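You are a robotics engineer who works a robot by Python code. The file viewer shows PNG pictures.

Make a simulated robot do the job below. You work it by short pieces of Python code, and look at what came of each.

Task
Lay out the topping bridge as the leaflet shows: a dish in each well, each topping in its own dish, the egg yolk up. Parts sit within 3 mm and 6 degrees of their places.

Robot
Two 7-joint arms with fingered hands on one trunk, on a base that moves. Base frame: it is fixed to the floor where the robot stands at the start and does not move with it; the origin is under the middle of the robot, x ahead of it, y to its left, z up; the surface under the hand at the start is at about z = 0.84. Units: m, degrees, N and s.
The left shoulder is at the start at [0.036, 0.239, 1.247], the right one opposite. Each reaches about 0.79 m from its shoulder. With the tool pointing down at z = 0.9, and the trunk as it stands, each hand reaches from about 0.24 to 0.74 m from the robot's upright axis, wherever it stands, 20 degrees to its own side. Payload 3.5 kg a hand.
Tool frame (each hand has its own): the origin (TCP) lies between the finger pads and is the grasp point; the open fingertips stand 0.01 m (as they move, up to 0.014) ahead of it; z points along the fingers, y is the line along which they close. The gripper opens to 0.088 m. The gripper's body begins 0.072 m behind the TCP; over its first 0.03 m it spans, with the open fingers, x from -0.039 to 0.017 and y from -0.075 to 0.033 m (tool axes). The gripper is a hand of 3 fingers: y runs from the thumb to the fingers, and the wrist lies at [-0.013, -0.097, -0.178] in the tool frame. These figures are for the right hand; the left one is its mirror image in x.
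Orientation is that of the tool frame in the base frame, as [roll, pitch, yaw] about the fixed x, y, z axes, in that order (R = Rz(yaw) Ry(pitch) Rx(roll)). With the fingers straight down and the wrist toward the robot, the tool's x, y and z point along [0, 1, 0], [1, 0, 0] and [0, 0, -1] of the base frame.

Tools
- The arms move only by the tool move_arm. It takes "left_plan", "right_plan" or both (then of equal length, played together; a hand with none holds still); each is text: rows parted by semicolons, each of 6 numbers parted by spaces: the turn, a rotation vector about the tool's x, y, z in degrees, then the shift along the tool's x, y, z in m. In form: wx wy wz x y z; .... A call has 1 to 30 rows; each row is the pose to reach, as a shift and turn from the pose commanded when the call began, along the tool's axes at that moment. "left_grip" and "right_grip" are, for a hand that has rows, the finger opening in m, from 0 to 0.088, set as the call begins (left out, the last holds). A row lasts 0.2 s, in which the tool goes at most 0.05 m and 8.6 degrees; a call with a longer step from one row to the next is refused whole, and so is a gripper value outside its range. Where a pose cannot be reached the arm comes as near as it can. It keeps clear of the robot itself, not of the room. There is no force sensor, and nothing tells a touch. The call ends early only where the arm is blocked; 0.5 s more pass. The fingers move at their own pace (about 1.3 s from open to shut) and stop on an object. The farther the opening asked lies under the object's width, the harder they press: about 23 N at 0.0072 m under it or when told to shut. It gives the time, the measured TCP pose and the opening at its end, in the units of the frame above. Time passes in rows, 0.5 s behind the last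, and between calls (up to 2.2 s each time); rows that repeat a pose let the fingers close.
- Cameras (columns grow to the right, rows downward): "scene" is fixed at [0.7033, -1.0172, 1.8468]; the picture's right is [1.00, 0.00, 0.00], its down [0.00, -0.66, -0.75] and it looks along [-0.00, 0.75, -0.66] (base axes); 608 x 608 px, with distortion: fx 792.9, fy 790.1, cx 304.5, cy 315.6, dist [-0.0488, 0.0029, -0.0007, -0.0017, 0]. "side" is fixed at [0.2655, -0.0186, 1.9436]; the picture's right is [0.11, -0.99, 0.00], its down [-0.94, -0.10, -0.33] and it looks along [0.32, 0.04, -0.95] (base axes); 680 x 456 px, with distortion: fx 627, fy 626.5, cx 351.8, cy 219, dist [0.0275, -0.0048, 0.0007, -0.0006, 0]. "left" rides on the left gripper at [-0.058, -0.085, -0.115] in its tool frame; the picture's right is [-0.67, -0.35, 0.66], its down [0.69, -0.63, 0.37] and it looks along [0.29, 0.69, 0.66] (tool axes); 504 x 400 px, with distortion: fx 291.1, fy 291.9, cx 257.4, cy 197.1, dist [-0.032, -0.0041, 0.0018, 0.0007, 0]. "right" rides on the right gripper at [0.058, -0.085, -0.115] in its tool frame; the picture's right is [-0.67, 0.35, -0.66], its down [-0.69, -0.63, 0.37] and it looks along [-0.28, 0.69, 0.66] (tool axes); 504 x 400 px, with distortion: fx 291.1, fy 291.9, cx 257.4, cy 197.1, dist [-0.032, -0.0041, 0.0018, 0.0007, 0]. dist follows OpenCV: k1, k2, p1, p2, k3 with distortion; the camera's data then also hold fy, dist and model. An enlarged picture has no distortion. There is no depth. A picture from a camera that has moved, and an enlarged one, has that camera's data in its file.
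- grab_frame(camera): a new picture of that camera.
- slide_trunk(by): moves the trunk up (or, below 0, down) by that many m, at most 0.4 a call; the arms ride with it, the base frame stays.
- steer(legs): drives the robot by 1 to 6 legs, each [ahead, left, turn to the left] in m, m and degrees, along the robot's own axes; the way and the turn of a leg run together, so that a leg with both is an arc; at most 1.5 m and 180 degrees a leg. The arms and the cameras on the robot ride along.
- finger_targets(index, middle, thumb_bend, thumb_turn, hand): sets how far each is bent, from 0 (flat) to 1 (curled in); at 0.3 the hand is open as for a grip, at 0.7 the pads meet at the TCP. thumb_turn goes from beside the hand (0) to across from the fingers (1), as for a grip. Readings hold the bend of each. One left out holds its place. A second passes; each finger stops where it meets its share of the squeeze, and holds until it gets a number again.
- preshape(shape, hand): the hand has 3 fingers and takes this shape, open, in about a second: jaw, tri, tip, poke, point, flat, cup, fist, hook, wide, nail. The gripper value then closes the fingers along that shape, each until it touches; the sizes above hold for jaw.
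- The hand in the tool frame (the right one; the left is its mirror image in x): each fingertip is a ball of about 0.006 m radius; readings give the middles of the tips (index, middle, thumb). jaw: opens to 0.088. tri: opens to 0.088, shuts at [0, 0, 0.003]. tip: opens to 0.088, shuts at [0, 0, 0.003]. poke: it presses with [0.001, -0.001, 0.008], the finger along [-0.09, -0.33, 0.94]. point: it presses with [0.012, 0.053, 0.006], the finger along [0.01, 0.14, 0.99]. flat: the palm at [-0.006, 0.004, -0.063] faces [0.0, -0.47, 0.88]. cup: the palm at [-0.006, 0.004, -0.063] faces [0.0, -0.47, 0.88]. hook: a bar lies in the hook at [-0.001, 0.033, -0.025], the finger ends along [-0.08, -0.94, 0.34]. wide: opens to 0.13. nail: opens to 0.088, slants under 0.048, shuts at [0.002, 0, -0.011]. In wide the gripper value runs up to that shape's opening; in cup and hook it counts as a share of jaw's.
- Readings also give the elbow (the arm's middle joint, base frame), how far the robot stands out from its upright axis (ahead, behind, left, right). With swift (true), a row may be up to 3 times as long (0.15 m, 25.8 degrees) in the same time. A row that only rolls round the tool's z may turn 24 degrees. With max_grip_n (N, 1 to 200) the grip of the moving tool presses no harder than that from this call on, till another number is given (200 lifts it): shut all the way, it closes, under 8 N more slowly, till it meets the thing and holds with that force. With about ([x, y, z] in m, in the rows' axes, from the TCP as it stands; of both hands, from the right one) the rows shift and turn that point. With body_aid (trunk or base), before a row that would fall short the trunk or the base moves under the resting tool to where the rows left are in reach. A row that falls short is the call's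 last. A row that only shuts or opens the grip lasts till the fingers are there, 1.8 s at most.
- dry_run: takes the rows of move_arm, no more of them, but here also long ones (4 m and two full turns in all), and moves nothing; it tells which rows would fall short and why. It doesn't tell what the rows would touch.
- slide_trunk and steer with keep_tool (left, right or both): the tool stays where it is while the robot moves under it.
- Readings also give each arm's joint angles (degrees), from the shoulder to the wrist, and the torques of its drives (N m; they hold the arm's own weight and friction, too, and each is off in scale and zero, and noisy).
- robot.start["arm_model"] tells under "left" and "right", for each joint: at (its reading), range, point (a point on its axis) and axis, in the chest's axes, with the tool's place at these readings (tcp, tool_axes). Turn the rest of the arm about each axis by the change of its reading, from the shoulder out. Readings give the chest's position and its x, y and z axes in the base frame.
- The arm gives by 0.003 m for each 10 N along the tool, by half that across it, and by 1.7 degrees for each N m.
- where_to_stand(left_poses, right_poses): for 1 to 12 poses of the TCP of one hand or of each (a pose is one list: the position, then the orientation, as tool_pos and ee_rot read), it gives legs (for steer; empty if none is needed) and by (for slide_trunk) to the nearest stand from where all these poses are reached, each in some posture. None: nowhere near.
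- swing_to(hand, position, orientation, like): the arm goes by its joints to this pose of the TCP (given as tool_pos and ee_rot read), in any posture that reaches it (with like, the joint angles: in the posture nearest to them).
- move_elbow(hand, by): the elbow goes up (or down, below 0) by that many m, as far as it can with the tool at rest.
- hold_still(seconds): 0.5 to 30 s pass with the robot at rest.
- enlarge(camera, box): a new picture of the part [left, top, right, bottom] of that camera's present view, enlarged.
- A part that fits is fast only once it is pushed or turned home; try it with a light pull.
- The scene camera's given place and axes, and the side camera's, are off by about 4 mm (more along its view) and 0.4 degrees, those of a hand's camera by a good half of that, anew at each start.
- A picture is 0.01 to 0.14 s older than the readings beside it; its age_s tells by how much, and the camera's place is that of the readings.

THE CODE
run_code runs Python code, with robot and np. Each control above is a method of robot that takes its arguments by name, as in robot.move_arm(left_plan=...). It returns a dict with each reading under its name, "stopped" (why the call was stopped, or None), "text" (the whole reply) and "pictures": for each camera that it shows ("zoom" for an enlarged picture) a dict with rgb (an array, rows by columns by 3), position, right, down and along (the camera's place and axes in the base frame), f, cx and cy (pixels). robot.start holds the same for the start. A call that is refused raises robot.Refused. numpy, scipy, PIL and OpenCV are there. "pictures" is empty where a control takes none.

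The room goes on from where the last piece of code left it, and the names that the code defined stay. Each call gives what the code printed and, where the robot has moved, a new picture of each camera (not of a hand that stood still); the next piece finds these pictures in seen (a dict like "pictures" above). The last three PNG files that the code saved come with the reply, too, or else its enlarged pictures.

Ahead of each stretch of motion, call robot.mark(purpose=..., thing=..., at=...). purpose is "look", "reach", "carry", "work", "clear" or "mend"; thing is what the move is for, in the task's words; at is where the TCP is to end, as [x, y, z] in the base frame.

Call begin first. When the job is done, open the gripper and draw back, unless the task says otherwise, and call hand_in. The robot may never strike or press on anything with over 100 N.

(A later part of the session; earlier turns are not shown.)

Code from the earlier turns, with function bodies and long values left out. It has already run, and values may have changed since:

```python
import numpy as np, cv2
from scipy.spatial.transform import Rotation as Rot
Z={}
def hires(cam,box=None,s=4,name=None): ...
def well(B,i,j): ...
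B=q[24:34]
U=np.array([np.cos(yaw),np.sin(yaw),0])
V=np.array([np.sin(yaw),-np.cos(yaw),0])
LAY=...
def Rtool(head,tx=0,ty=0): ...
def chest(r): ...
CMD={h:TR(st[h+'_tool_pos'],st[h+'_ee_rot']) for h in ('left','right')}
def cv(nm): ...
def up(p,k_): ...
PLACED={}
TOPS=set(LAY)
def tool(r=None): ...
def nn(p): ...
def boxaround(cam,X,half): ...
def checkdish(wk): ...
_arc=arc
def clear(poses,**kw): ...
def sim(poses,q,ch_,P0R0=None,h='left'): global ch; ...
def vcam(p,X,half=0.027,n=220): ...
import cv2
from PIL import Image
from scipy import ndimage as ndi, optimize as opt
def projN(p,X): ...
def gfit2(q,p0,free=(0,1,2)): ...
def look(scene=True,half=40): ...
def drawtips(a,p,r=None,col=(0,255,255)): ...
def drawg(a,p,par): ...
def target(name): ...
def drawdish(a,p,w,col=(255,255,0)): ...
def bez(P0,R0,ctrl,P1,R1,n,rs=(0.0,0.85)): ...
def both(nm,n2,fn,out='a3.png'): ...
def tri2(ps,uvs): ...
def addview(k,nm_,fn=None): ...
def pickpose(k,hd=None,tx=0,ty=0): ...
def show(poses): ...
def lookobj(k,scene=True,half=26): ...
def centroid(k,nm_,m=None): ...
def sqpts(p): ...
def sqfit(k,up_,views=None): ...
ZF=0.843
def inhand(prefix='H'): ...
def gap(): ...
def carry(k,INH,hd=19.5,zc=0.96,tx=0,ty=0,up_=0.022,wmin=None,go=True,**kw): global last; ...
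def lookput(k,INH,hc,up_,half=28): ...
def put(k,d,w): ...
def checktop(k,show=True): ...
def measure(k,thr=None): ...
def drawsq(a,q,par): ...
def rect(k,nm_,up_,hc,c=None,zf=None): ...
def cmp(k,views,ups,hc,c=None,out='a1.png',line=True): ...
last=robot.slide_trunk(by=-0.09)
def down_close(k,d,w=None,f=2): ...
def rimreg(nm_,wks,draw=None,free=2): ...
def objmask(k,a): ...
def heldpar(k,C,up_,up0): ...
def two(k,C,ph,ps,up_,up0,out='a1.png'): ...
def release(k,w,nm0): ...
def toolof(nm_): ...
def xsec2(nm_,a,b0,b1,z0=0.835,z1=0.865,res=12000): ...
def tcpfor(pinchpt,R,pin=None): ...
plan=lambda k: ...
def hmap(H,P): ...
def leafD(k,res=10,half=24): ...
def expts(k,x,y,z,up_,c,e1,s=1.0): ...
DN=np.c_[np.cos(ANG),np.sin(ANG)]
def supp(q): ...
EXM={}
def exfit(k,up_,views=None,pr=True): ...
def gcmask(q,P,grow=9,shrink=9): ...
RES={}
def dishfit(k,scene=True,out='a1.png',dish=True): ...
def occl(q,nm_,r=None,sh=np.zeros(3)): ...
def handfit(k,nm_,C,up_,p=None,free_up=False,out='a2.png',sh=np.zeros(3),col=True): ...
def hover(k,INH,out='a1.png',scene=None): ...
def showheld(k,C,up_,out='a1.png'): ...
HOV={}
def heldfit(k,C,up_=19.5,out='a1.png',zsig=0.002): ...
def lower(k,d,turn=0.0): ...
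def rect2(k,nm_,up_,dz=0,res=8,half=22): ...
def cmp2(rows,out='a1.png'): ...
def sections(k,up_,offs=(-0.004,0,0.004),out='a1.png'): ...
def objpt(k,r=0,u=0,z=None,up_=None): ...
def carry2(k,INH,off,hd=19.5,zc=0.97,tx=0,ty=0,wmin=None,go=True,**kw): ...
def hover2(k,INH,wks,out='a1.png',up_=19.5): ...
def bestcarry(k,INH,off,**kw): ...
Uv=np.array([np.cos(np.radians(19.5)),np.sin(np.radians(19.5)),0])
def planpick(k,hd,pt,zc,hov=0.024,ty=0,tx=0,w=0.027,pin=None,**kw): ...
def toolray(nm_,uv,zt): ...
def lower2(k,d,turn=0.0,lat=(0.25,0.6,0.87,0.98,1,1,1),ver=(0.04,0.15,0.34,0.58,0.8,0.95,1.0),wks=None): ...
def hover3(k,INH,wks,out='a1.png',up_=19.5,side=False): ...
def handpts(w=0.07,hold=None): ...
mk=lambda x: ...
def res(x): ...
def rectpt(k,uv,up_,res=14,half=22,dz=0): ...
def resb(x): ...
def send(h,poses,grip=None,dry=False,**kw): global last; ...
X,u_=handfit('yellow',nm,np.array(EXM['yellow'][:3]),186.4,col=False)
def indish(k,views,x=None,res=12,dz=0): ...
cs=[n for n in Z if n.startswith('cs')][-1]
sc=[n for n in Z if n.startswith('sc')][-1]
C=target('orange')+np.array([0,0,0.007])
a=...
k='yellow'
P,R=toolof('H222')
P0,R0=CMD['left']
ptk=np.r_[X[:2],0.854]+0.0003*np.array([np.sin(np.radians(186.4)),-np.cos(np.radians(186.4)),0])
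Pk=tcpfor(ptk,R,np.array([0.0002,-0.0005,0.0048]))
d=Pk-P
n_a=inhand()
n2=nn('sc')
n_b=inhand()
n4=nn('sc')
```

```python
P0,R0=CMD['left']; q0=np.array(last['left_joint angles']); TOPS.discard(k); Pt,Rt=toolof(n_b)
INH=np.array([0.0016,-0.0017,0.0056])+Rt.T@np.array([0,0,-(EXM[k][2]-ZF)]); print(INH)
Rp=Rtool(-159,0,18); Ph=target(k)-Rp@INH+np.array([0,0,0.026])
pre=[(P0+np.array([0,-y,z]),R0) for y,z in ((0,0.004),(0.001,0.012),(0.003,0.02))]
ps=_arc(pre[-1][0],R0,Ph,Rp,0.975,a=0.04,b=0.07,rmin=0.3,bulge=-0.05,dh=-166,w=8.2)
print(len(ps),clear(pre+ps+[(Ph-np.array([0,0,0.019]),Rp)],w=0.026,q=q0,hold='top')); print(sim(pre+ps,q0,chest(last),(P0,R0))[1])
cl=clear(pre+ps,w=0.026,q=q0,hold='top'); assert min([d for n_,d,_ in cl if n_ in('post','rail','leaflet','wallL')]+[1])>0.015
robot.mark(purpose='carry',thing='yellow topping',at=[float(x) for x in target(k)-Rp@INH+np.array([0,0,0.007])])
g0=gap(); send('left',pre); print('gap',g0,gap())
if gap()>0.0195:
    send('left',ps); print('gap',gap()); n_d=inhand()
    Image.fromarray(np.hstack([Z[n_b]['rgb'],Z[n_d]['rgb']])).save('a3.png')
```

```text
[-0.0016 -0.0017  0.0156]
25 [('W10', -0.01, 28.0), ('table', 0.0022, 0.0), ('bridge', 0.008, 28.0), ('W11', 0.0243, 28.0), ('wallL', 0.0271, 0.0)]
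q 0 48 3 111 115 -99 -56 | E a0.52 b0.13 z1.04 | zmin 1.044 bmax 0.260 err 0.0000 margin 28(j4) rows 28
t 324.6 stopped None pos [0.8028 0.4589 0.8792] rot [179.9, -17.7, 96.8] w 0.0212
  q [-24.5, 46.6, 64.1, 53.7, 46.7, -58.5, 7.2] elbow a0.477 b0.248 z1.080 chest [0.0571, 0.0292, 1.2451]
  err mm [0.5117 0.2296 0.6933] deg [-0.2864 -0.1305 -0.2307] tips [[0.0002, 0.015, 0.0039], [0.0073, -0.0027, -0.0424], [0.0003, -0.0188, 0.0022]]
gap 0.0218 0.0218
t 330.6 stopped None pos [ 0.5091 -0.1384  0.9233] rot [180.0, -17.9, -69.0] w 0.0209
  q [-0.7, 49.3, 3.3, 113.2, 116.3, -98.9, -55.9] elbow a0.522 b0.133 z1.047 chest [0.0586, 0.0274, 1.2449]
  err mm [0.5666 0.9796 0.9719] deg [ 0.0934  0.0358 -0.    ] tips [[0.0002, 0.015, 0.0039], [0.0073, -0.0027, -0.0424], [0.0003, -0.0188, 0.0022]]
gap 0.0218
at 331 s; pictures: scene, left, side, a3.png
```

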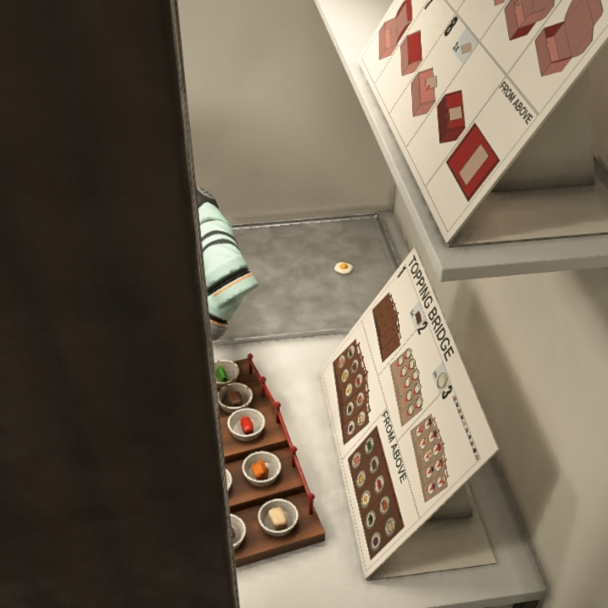

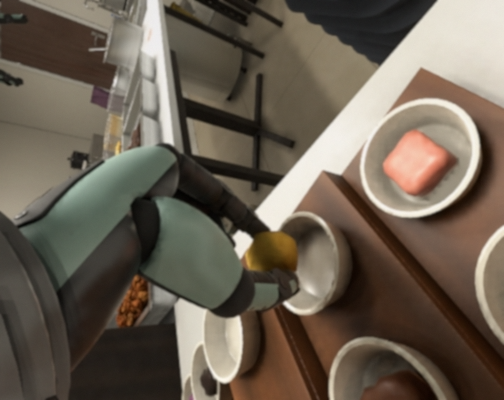

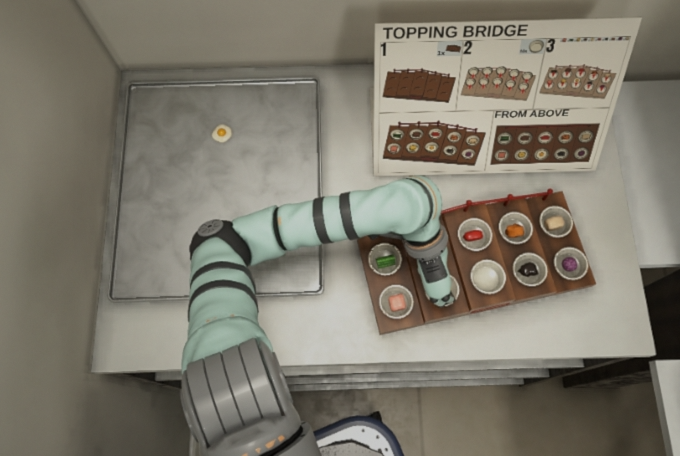

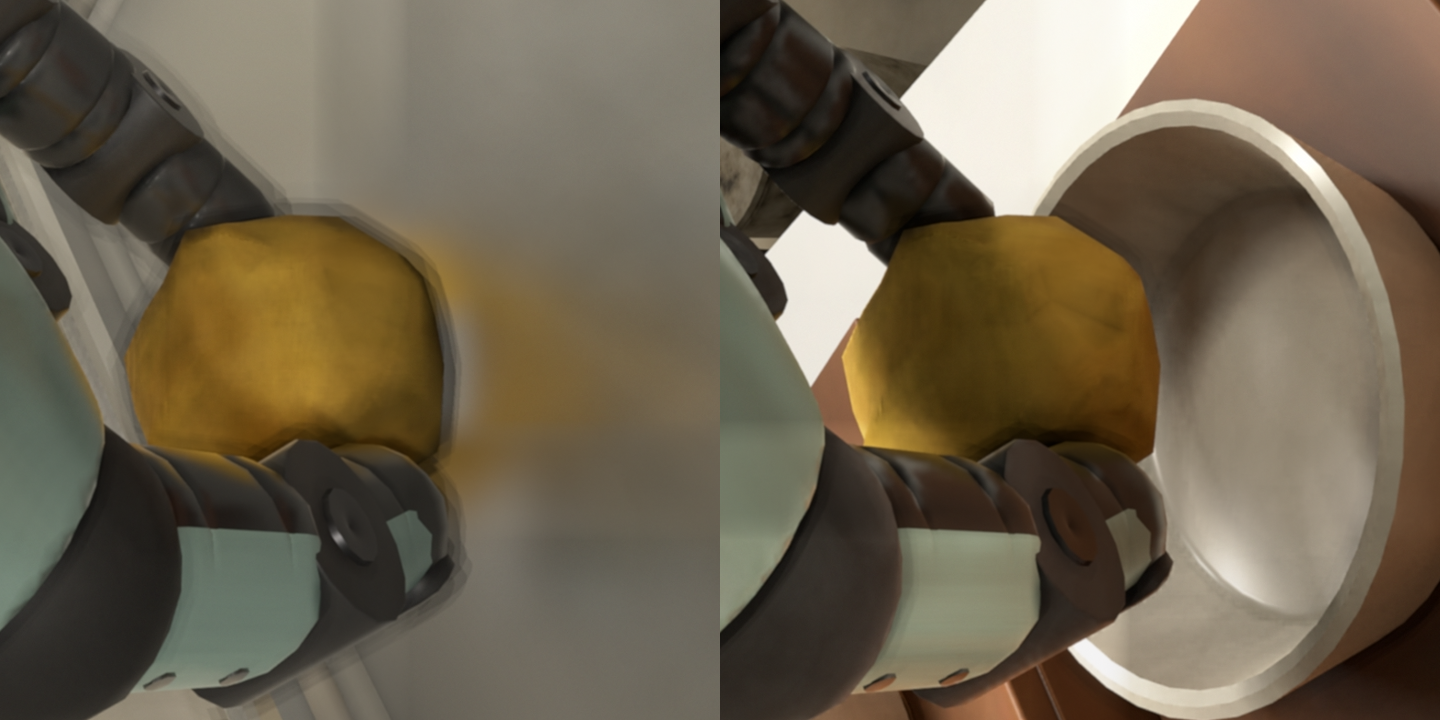

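```python
nm=nn('H'); hires('left',[200,85,500,400],4,nm); ph,sh=rimreg(nm,[(1,0),(0,0),(1,1)],free=3); P,R=toolof(nm); m=EXM[k]
C=P+sh+R@INH+np.array([0,0,m[2]-ZF]); HOV.update(nm=nm,ps=[ph],sh=sh,C=C); showheld(k,C,19.5,'a1.png'); print(nm,P+sh,'TCP-rim',(P+sh)[2]-PLACED[(1,0)][2])
X4,u4=handfit(k,nm,C,19.5,p=ph,sh=sh,col=False,free_up=True,out='a3.png')
L=np.clip(leafD(k,12,22)*1.3,0,255).astype(np.uint8)
Image.fromarray(np.vstack([np.hstack([L]+[rect2(k,v,186.4,res=12,dz=dz) for v in ('cs219','H222')]) for dz in (0.0,0.007)])).save('a2.png')
```

```text
rimreg H233 162 shift mm [ 1.03 -0.23 -0.73] mad 0.0
bottom-target [-0.4  1.8 26.5]
H233 [ 0.5081 -0.1377  0.9229] TCP-rim 0.025427603925486042
yellow H233 at [ 0.5102 -0.1411  0.918 ] up 17.3 in tool [ 2.3 -0.7  5.8] n 37 rms 2.5
at 331 s; pictures: a1.png, a3.png, a2.png
```

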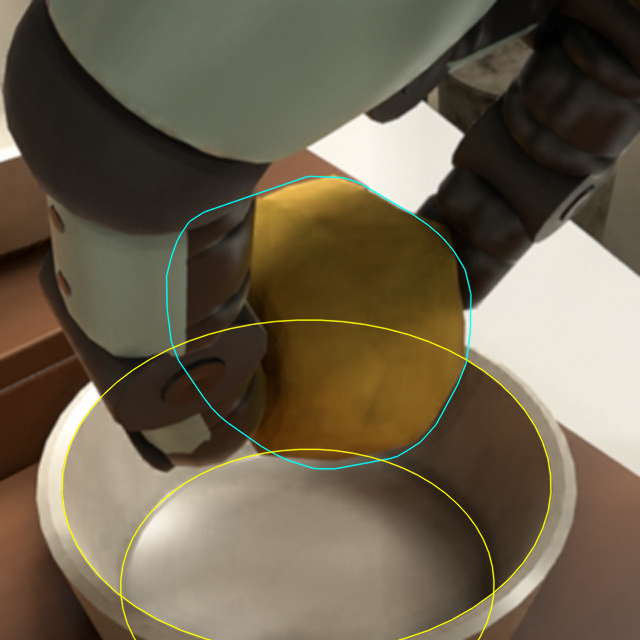

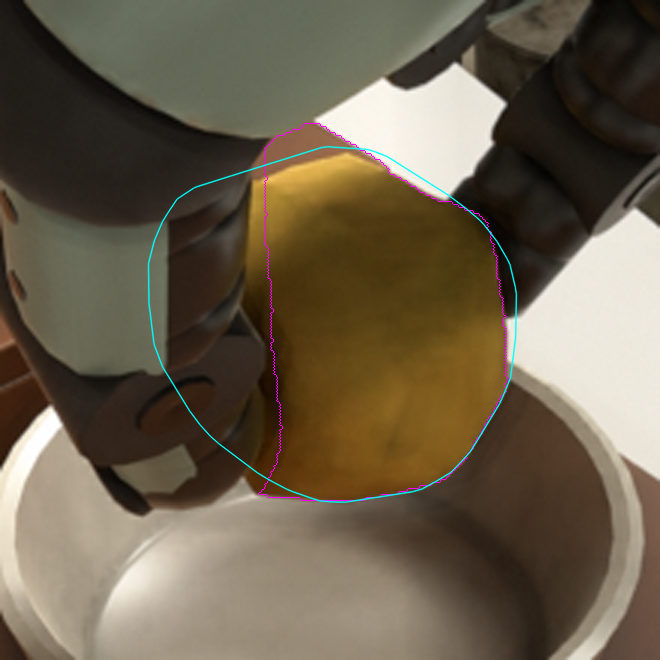

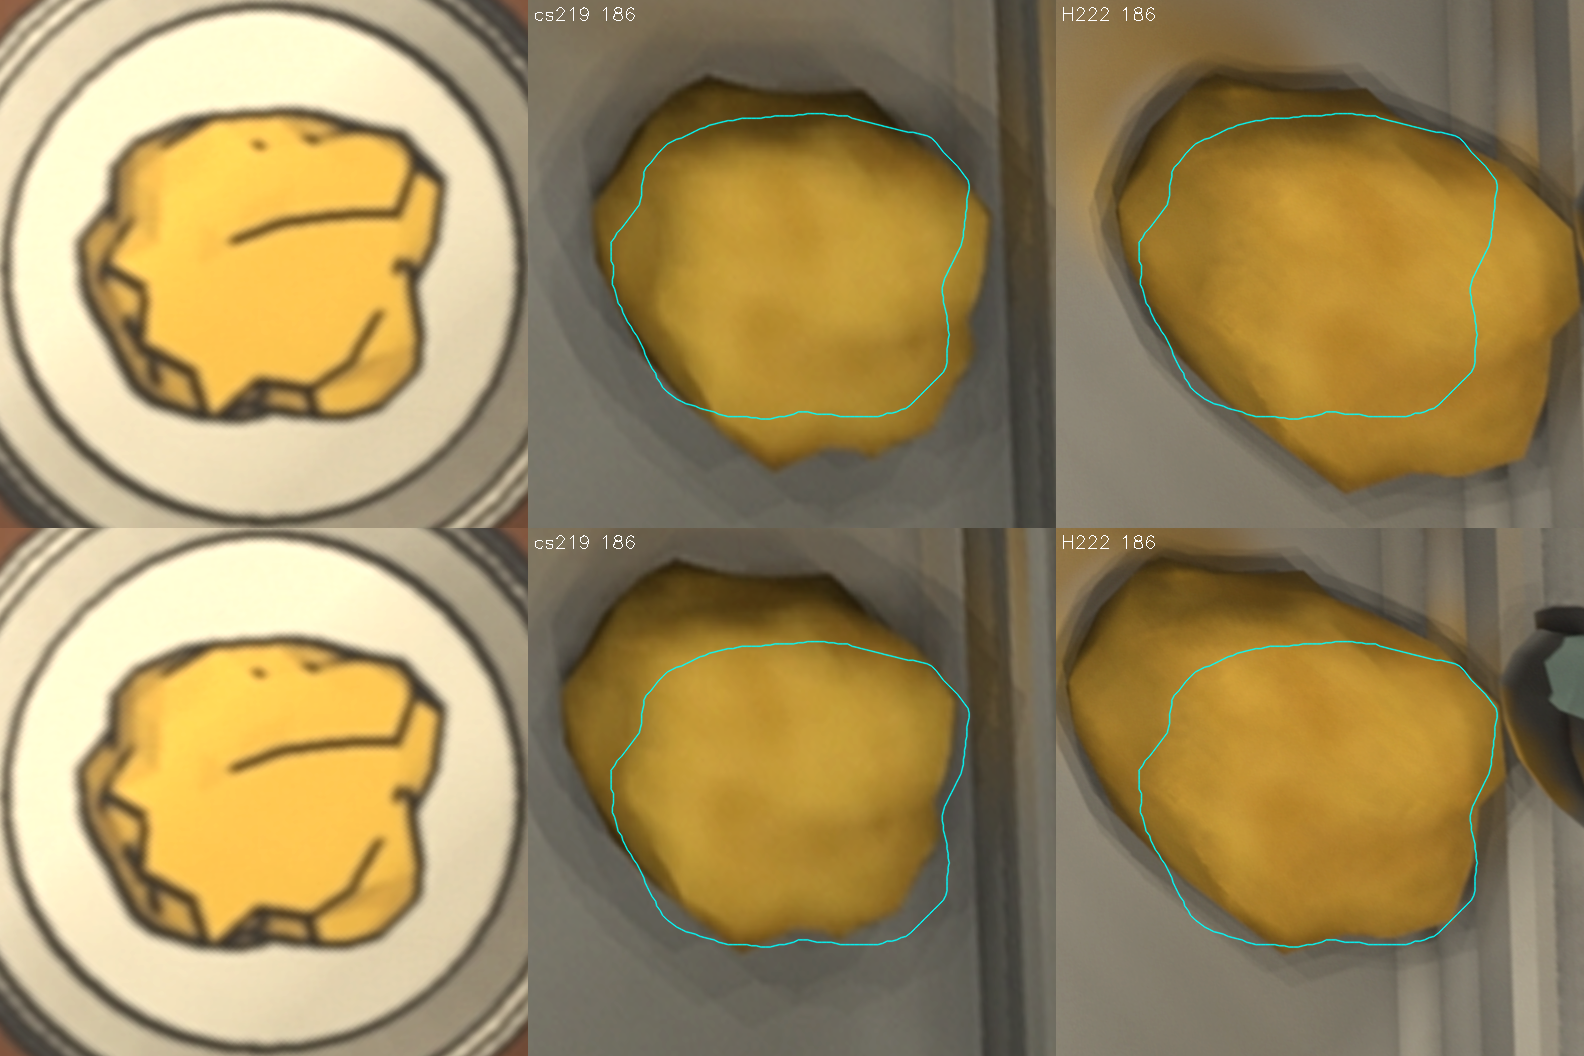

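```python
n0,e2=lower('yellow',np.array([0.0005,-0.0016,-0.0199]),turn=0.3)
print(tool()[0],gap())
nb=nn('H'); hires('left',[200,60,500,400],4,nb); ph,sh=rimreg(nb,[(1,0),(0,0),(1,1)],free=3); P,R=toolof(nb); print('bottom-target',(P+sh+R@INH-target(k))*1000,'TCP-rim',(P+sh)[2]-PLACED[(1,0)][2])
Image.fromarray(Z[n0]['rgb']).save('a1.png')
```

```text
t 331.7 stopped None pos [ 0.5093 -0.1411  0.9022] rot [180.0, -17.8, -69.0] w 0.0209
  q [-0.7, 45.8, 2.7, 110.4, 113.6, -99.6, -58.5] elbow a0.506 b0.128 z1.033 chest [0.058, 0.0273, 1.2465]
  err mm [ 0.2794 -0.106  -0.2281] deg [ 0.1865  0.0722 -0.3   ] tips [[0.0002, 0.015, 0.0039], [0.0073, -0.0027, -0.0424], [0.0003, -0.0188, 0.0022]]
rimreg H234 47 shift mm [-0.26  1.65  0.  ] mad 0.01
bottom-target [ 0.  -0.1  7. ]
[ 0.5093 -0.1411  0.9022] 0.0218
rimreg H235 165 shift mm [-0.3   1.69  0.01] mad 0.01
bottom-target [-0.0096 -0.0061  6.9727] TCP-rim 0.0058548907075195444
at 332 s; pictures: scene, left, side, a1.png
```

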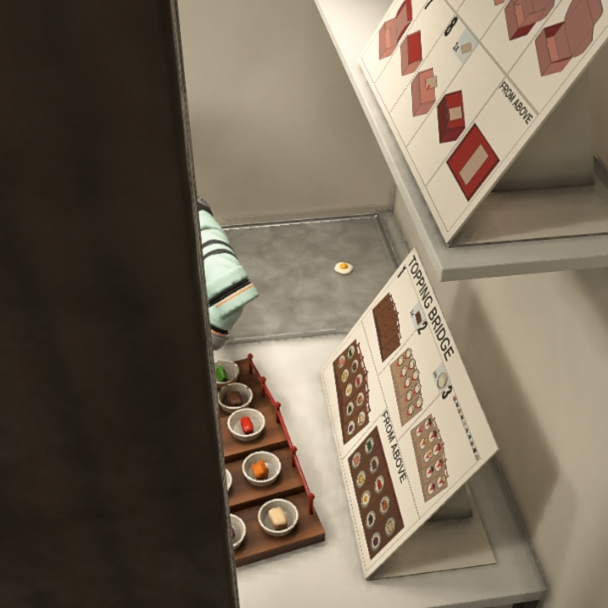

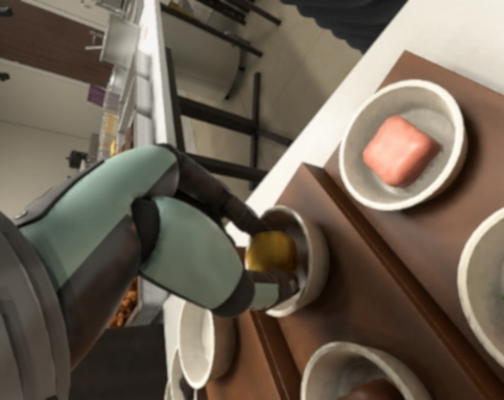

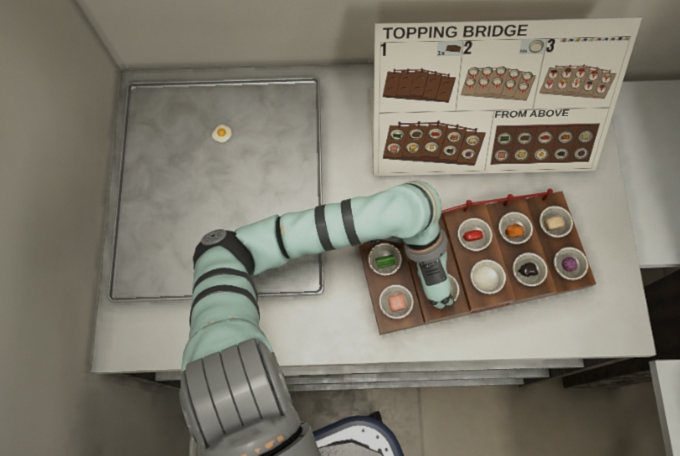

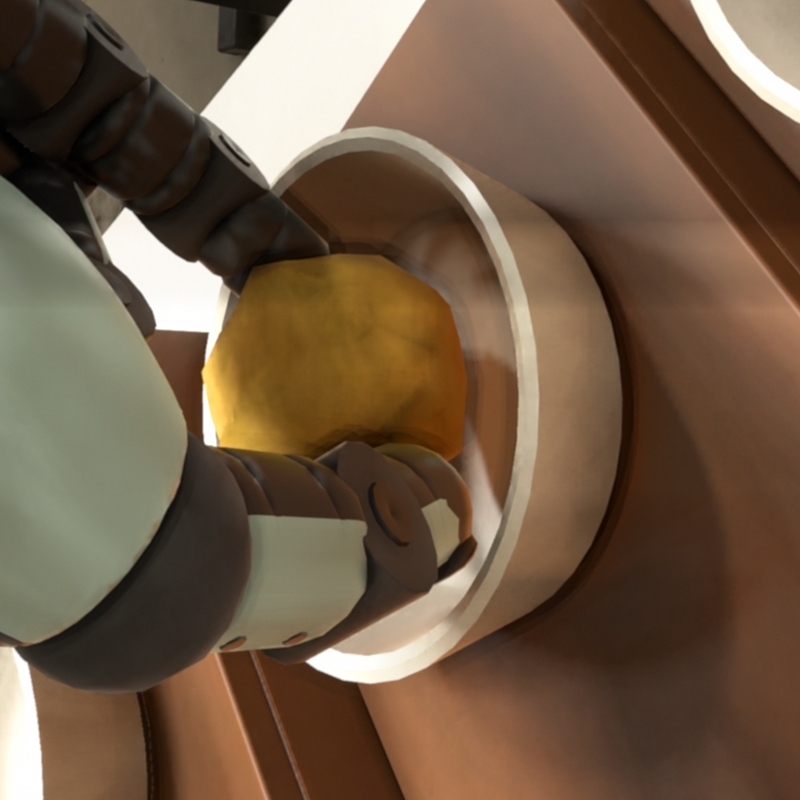

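```python
robot.mark(purpose='clear',thing='yellow topping',at=[float(x) for x in CMD['left'][0]+np.array([0,0,0.04])])
send('left',[CMD['left']],grip=0.0275); print('gap',gap())
n1=nn('H'); hires('left',[205,180,365,340],5,n1); Image.fromarray(np.hstack([Z[n0]['rgb'],Z[n1]['rgb']])).save('a1.png')
nb=nn('H'); hires('left',[200,60,500,400],4,nb); ph,sh=rimreg(nb,[(1,0),(0,0),(1,1)],free=3)
Cy=target(k)+np.array([0,0,EXM[k][2]-ZF]); X5,u5=handfit(k,nb,Cy,19.5,p=ph,sh=sh,col=False,free_up=True,out='a2.png'); print((X5-Cy)*1000)
```

```text
t 333.0 stopped None pos [ 0.5091 -0.1411  0.9021] rot [180.0, -17.8, -69.0] w 0.0274
  q [-0.8, 45.8, 2.7, 110.6, 113.5, -99.6, -58.5] elbow a0.506 b0.128 z1.033 chest [0.0581, 0.0272, 1.2464]
  err mm [ 0.0794 -0.106  -0.3281] deg [ 0.1865  0.0722 -0.3   ] tips [[0.0001, 0.0163, 0.0037], [0.0073, -0.0027, -0.0424], [-0.0012, -0.0214, 0.0026]]
gap 0.0257
rimreg H237 160 shift mm [-0.14  1.51 -0.23] mad 0.0
yellow H237 at [ 0.5074 -0.1411  0.8915] up -15.0 in tool [-2.6  1.5 11.3] n 39 rms 4.1
[-3.8535  0.7768  0.    ]
at 333 s; pictures: scene, left, side, a1.png, a2.png
```

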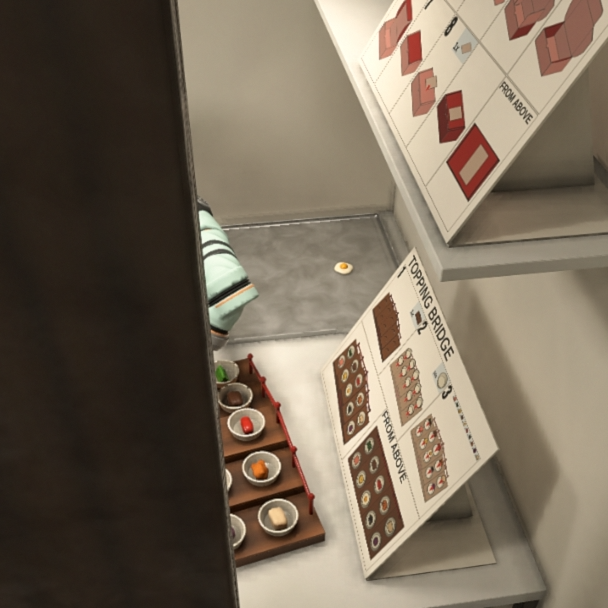

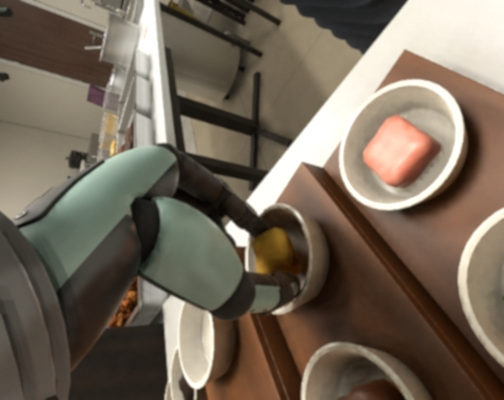

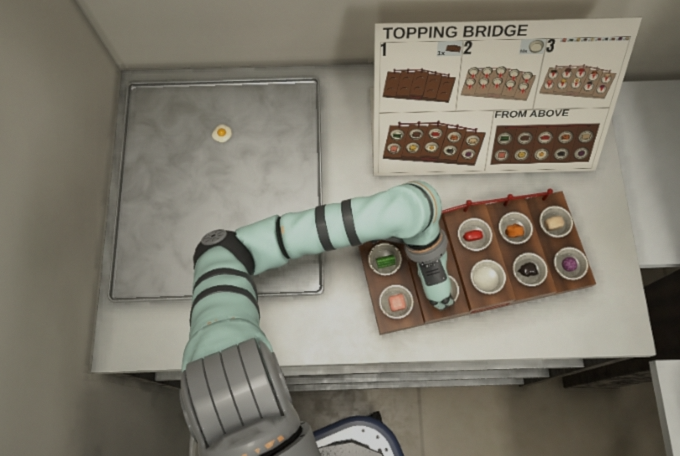

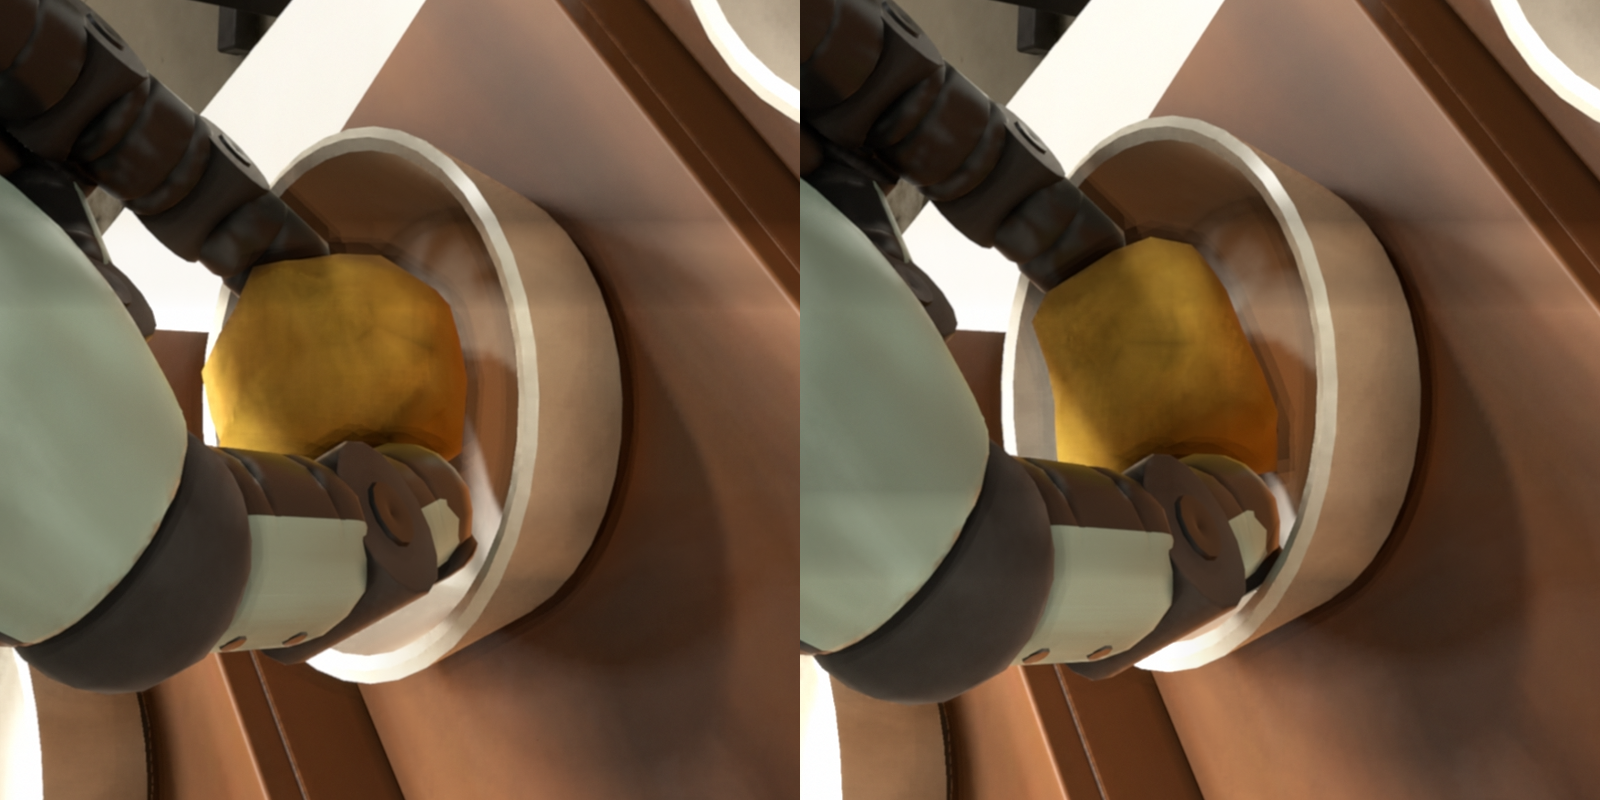

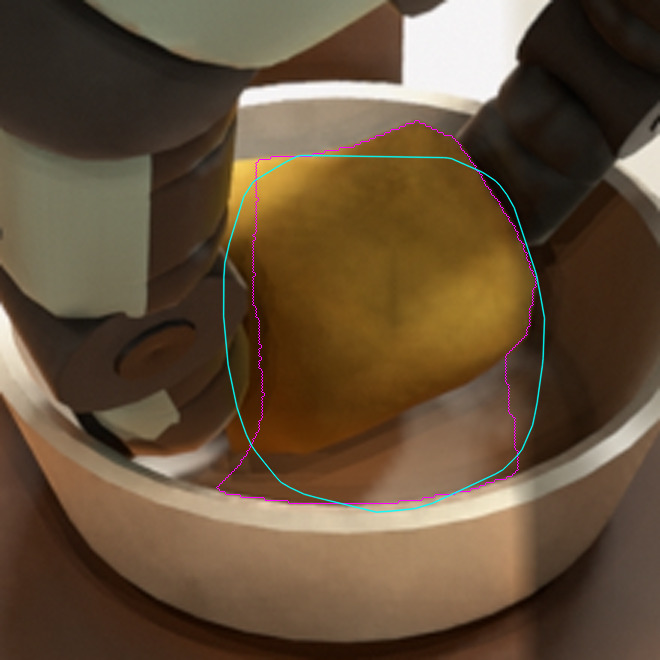

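```python
a=drawdish(Z[nb]['rgb'].copy(),ph,(1,0)); Image.fromarray(a[480:1120,50:650]).save('a1.png')
P0,R0=CMD['left']; q0=np.array(last['left_joint angles']); piv=np.array([0.0,-0.0018,0.0052]); Pv=P0+R0@piv
def rolled(dty,dP=np.zeros(3)):
    R=R0@Rot.from_euler('y',dty,degrees=True).as_matrix(); return (Pv+dP-R@piv,R)
ps=[rolled(-a) for a in (4,12,20,28,36,42,45)]
print(clear(ps,w=0.026,q=q0)); print(sim(ps,q0,chest(last),(P0,R0))[1]); print(send('left',ps,dry=True))
print([n for n in Z if n.startswith('H')][-16:])
```

```text
[('W10', -0.0044, 6.0), ('bridge', 0.0136, 6.0), ('W20', 0.0197, 6.0), ('W11', 0.0231, 6.0)]
q 32 54 -33 78 146 -124 -26 | E a0.56 b-0.00 z1.10 | zmin 1.038 bmax 0.123 err 0.0000 margin 18(j5) rows 7
every row is in reach
left fingertips at the last pose, as now bent (base frame): [[0.493, -0.149, 0.9], [0.521, -0.167, 0.937], [0.528, -0.135, 0.902]]
['H204', 'H206', 'H210', 'H214', 'H216', 'H217', 'H221', 'H222', 'H228', 'H230', 'H232', 'H233', 'H234', 'H235', 'H236', 'H237']
at 333 s; pictures: scene, side, a1.png
```

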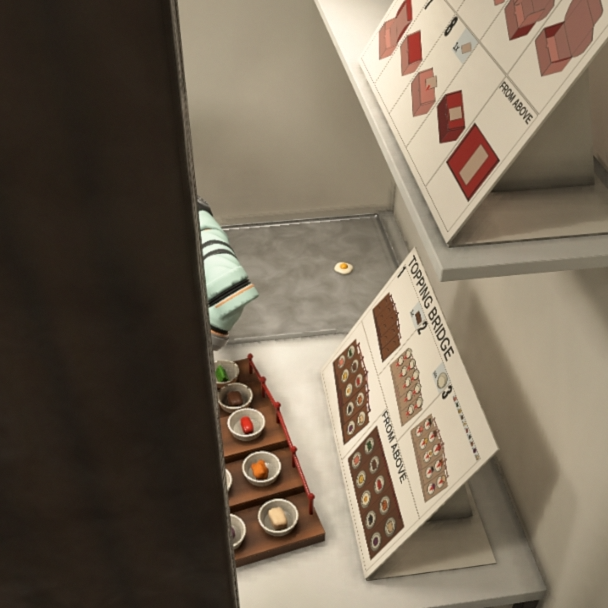

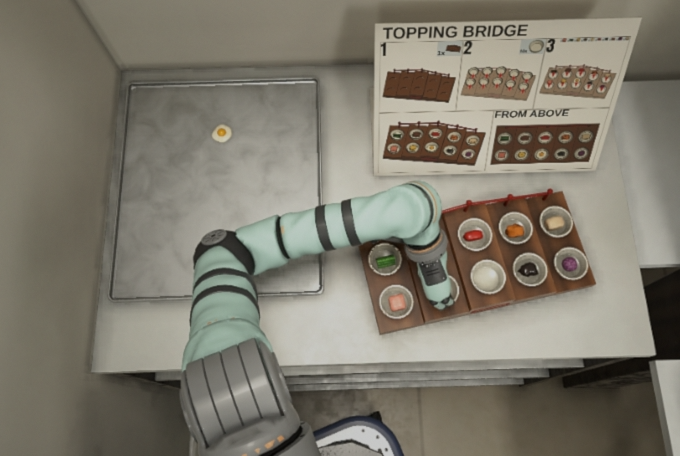

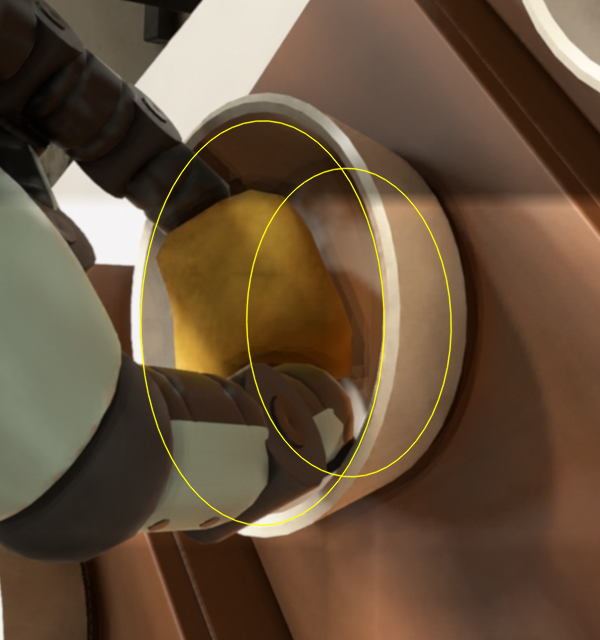

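```python
robot.mark(purpose='mend',thing='yellow topping',at=[float(x) for x in ps[-1][0]])
ps=[rolled(-a) for a in (3,10,18,26,34,40,43)]
send('left',ps); print(gap())
n2_=nn('H'); hires('left',[205,180,365,340],5,n2_); Image.fromarray(np.hstack([Z[n0]['rgb'],Z[n2_]['rgb']])).save('a1.png')
n3=nn('cs'); hires('side',boxaround('side',np.array(PLACED[(1,0)]),24),6,n3); q=up(vcam(cv(n3),np.array(PLACED[(1,0)]),half=0.036,n=300),3); Image.fromarray(drawdish(q['rgb'].copy(),q,(1,0))).save('a2.png')
```

```text
t 334.9 stopped None pos [ 0.5102 -0.1442  0.9045] rot [-179.9, 25.0, -68.8] w 0.0269
  q [31.1, 55.8, -32.5, 81.5, 145.3, -121.3, -27.6] elbow a0.563 b0.004 z1.101 chest [0.0586, 0.0273, 1.2456]
  err mm [-0.2026  0.3386  2.3046] deg [ 0.0328 -0.0845 -0.1423] tips [[0.0003, 0.0191, 0.0038], [0.0073, -0.0027, -0.0424], [-0.001, -0.0219, 0.0022]]
0.0291
at 335 s; pictures: scene, left, side, a1.png, a2.png
```

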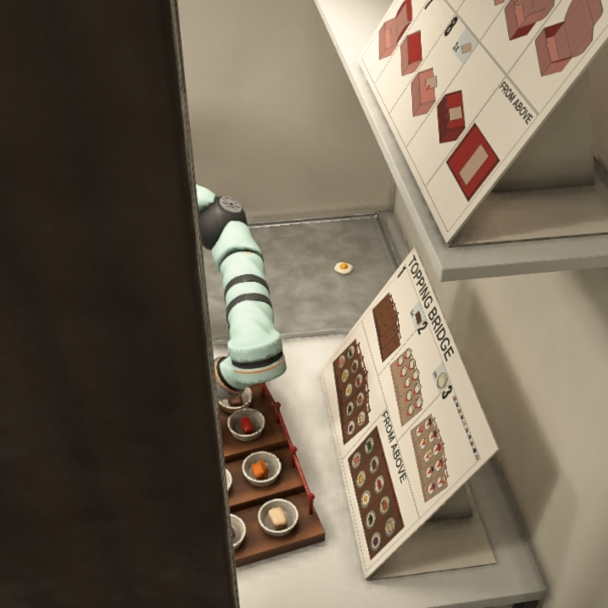

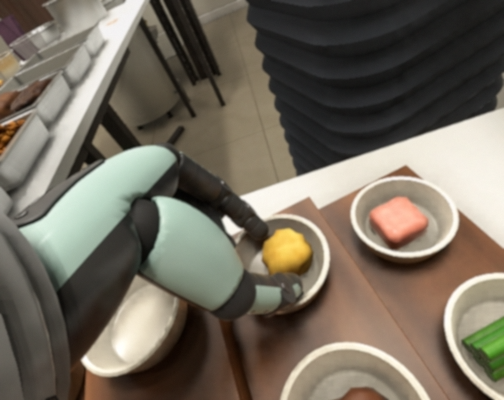

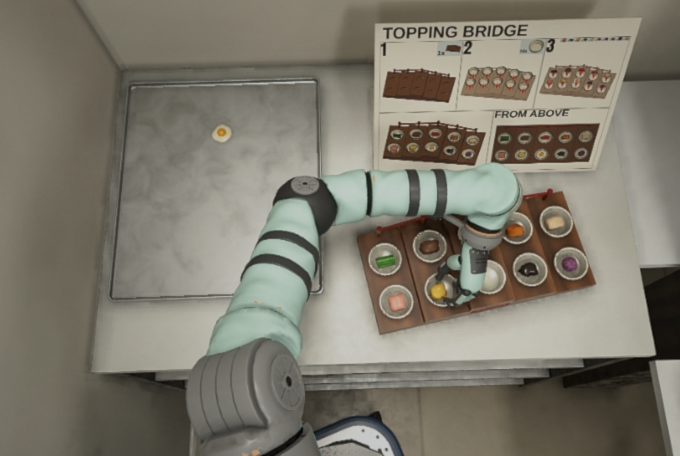

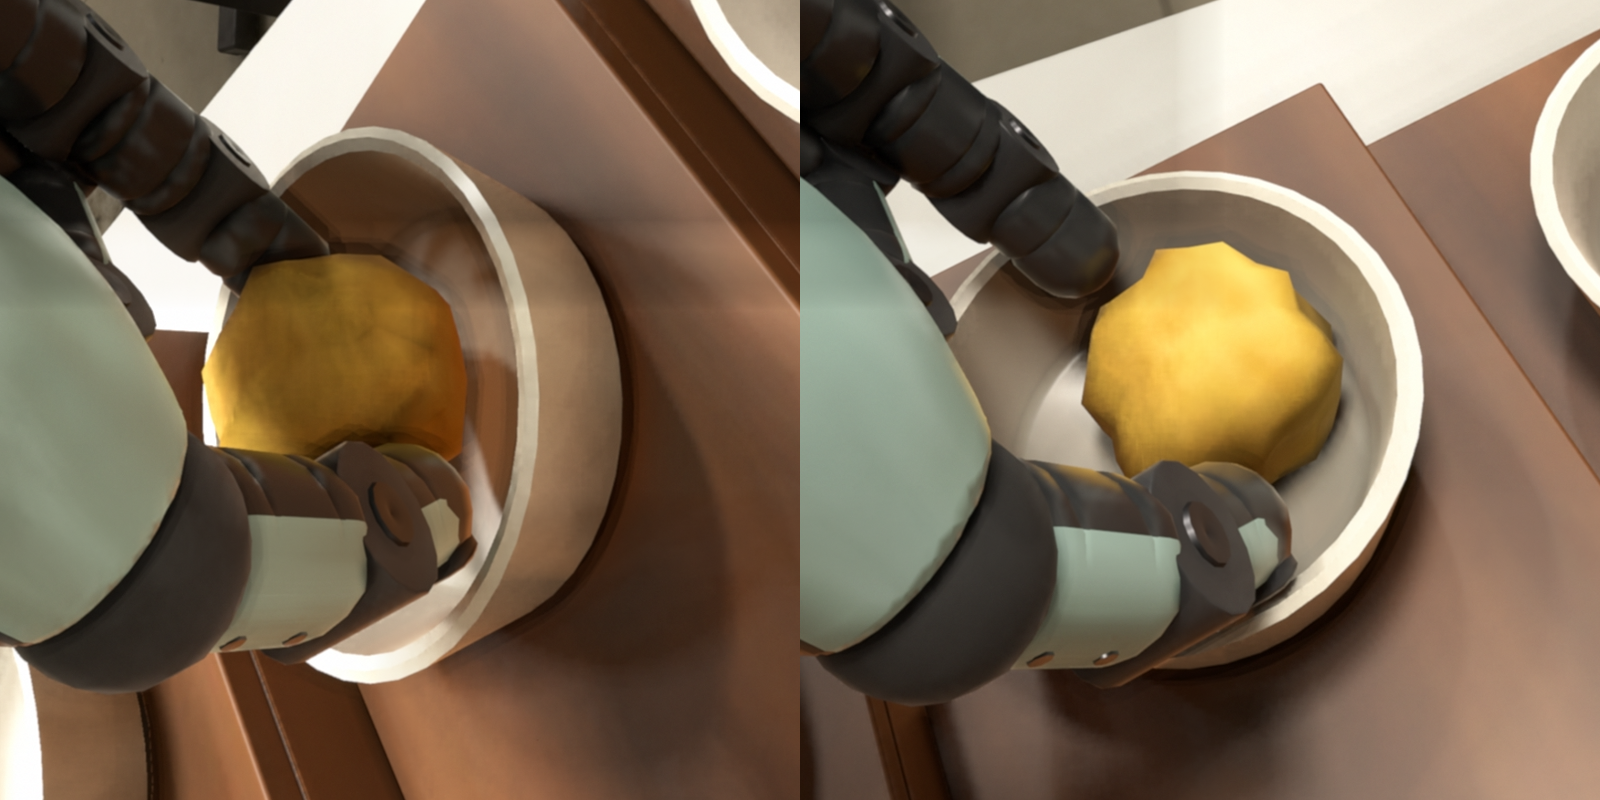

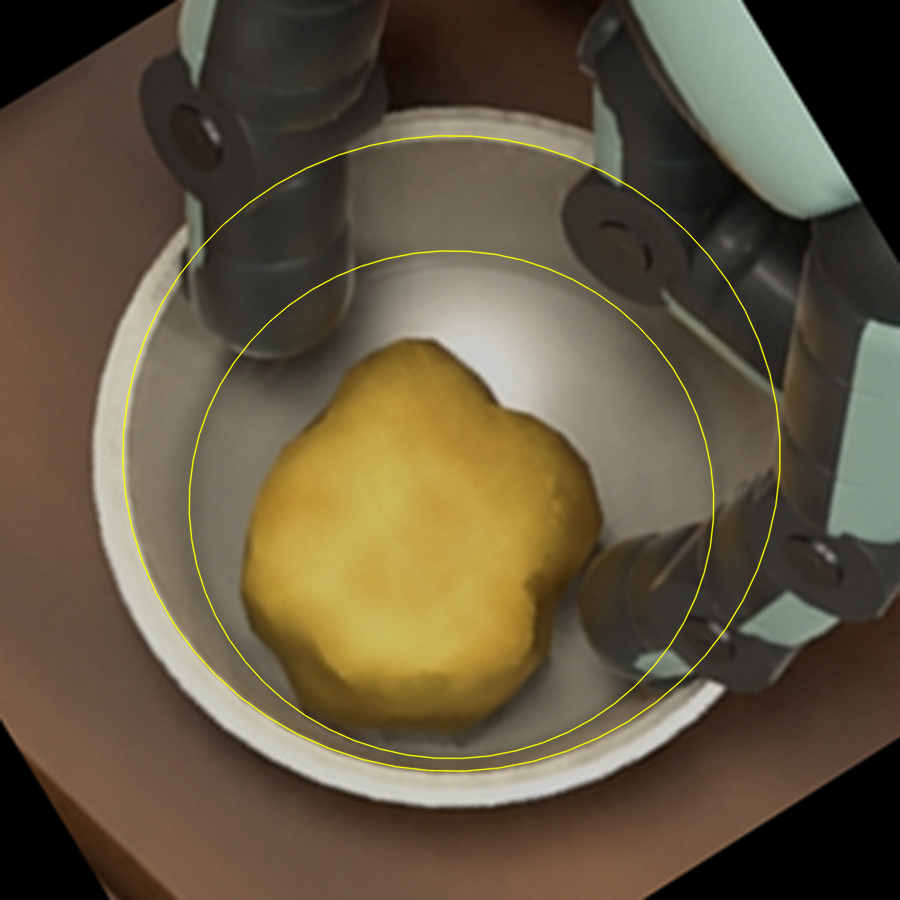

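```python
nb=nn('H'); hires('left',[200,150,500,400],4,nb); ph,sh=rimreg(nb,[(0,0),(1,1),(0,1)],free=3); P,R=toolof(nb); print(P+sh,'TCP-rim',(P+sh)[2]-PLACED[(1,0)][2], CMD['left'][0])
checkdish((1,0))
Cy=np.r_[np.array(well(B,1,0))[:2]+0.0055*np.array(V)[:2],target(k)[2]+EXM[k][2]-ZF]
X5,u5=handfit(k,nb,Cy,19.5,p=ph,sh=sh,col=False,free_up=True,out='a2.png'); e=X5[:2]-np.array(well(B,1,0))[:2]; print('from well U,V',e@np.array(U)[:2]*1000,e@np.array(V)[:2]*1000,u5)
def sidefit(k,n3,x0,out='a1.png'):
    m=EXM[k]; C=np.r_[x0[:2],target(k)[2]+m[2]-ZF]; q=vcam(cv(n3),C); x=np.array(x0,float); mk=lambda x:expts(k,x[0],x[1],C[2],x[2],*m[4:7])
    for it in range(2):
        q['mask']=gcmask(q,mk(x)); S=supp(q)
        r=opt.least_squares(lambda x:(projN(q,mk(x))@DN.T).max(0)-S,x,loss='soft_l1',f_scale=1.5,x_scale=[1e-3,1e-3,3]); x=r.x
    a=cv2.resize(q['rgb'],None,fx=3,fy=3,interpolation=cv2.INTER_CUBIC); cs,_=cv2.findContours(cv2.resize(q['mask'],None,fx=3,fy=3),cv2.RETR_EXTERNAL,cv2.CHAIN_APPROX_NONE); cv2.drawContours(a,cs,-1,(255,0,255),1)
    cv2.polylines(a,[cv2.convexHull(np.round((projN(q,mk(x))*3+1)*8).astype(np.int32))],True,(0,255,255),1,cv2.LINE_AA,3); Image.fromarray(a).save(out)
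    e=x[:2]-np.array(well(B,*LAY[k]))[:2]; print(k,'side: from well U,V',round(e@np.array(U)[:2]*1000,1),round(e@np.array(V)[:2]*1000,1),'turn',round(x[2]-19.5,1),'rms',round(float(np.std(r.fun)),1)); return x
xs=sidefit(k,n3,np.r_[Cy[:2],19.5])
Image.fromarray(indish(k,[n3,nb],x=xs,dz=0.004)).save('a3.png')
```

```text
rimreg H240 156 shift mm [-0.22 -0.23 -1.08] mad 0.07
[ 0.511  -0.1444  0.9051] TCP-rim 0.007633870914487417 [ 0.5104 -0.1445  0.9022]
dish (1, 0) side: off mm [0.9454 0.2505] R 0.0289 44
yellow H240 at [ 0.5083 -0.1396  0.8915] up 41.8 in tool [ 0.8  0.8 14.6] n 40 rms 3.6
from well U,V -1.3703066478587524 -3.0050100353909746 41.77937314463583
yellow side: from well U,V -0.6 0.5 turn -14.6 rms 5.0
at 335 s; pictures: a2.png, a1.png, a3.png
```

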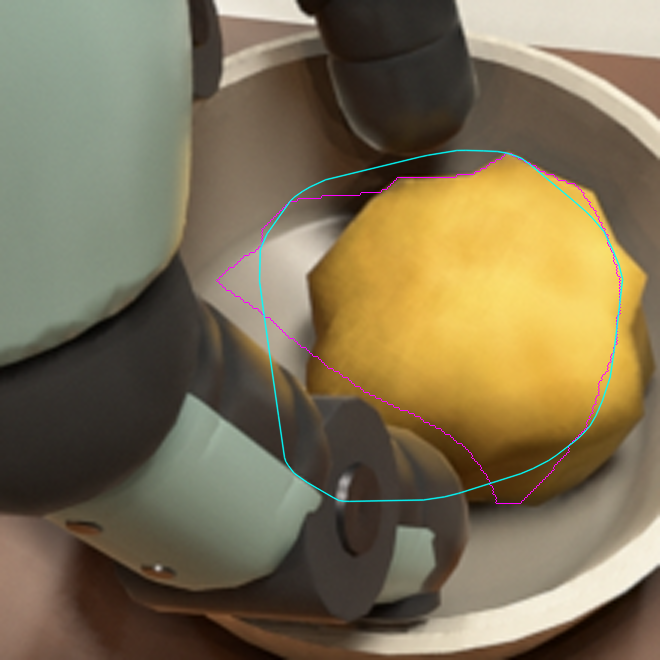

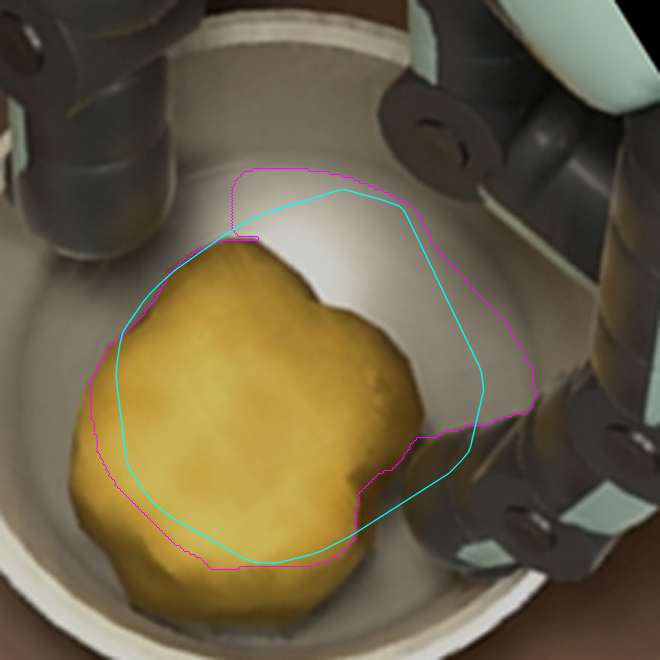

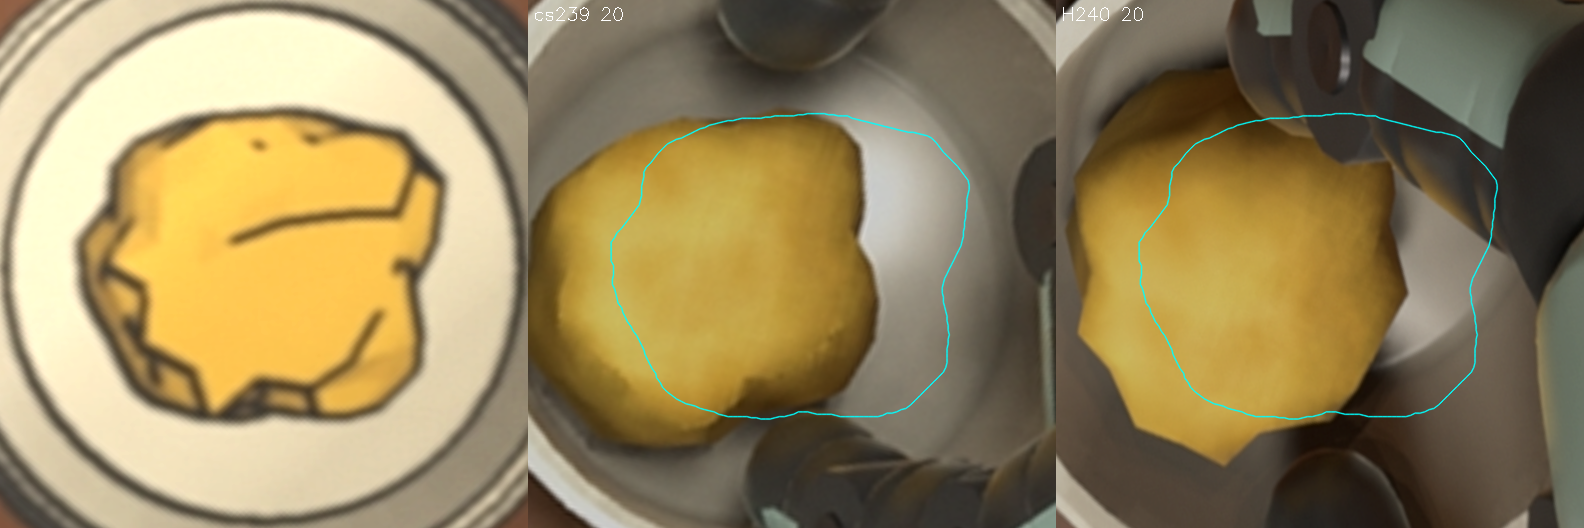

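```python
print(U,V,Uv)
Cy=np.r_[np.array(well(B,1,0))[:2]-0.006*np.array(V)[:2]-0.001*np.array(U)[:2],target(k)[2]+EXM[k][2]-ZF]
X5,u5=handfit(k,nb,Cy,34,p=ph,sh=sh,col=False,free_up=True,out='a2.png'); e=X5[:2]-np.array(well(B,1,0))[:2]; print('from well U,V',e@np.array(U)[:2]*1000,e@np.array(V)[:2]*1000,u5)
xs=sidefit(k,n3,np.r_[Cy[:2],34])
def indish(k,views,x=None,res=12,dz=0,up_=19.5):
    Ex=EXM[k].copy(); x=RES[k] if x is None else x; EXM[k]=np.r_[x[:2],target(k)[2]+Ex[2]-ZF,19.5,Ex[4:]]
    try: o=[np.clip(leafD(k,res,22)*1.3,0,255).astype(np.uint8)]+[rect2(k,v,up_,res=res,dz=dz) for v in views]
    finally: EXM[k]=Ex
    return np.hstack(o)
Image.fromarray(indish(k,[n3,nb],x=xs,dz=0.004,up_=xs[2])).save('a3.png')
```

```text
[0.9426 0.3339 0.    ] [ 0.3339 -0.9426  0.    ] [0.9426 0.3338 0.    ]
yellow H240 at [ 0.5085 -0.1362  0.8915] up 28.0 in tool [-2.1 -0.6 15.9] n 43 rms 2.5
from well U,V -0.10674231664766551 -6.19028919519703 27.959518376574337
yellow side: from well U,V -1.5 -7.2 turn 18.8 rms 2.7
at 335 s; pictures: a2.png, a1.png, a3.png
```

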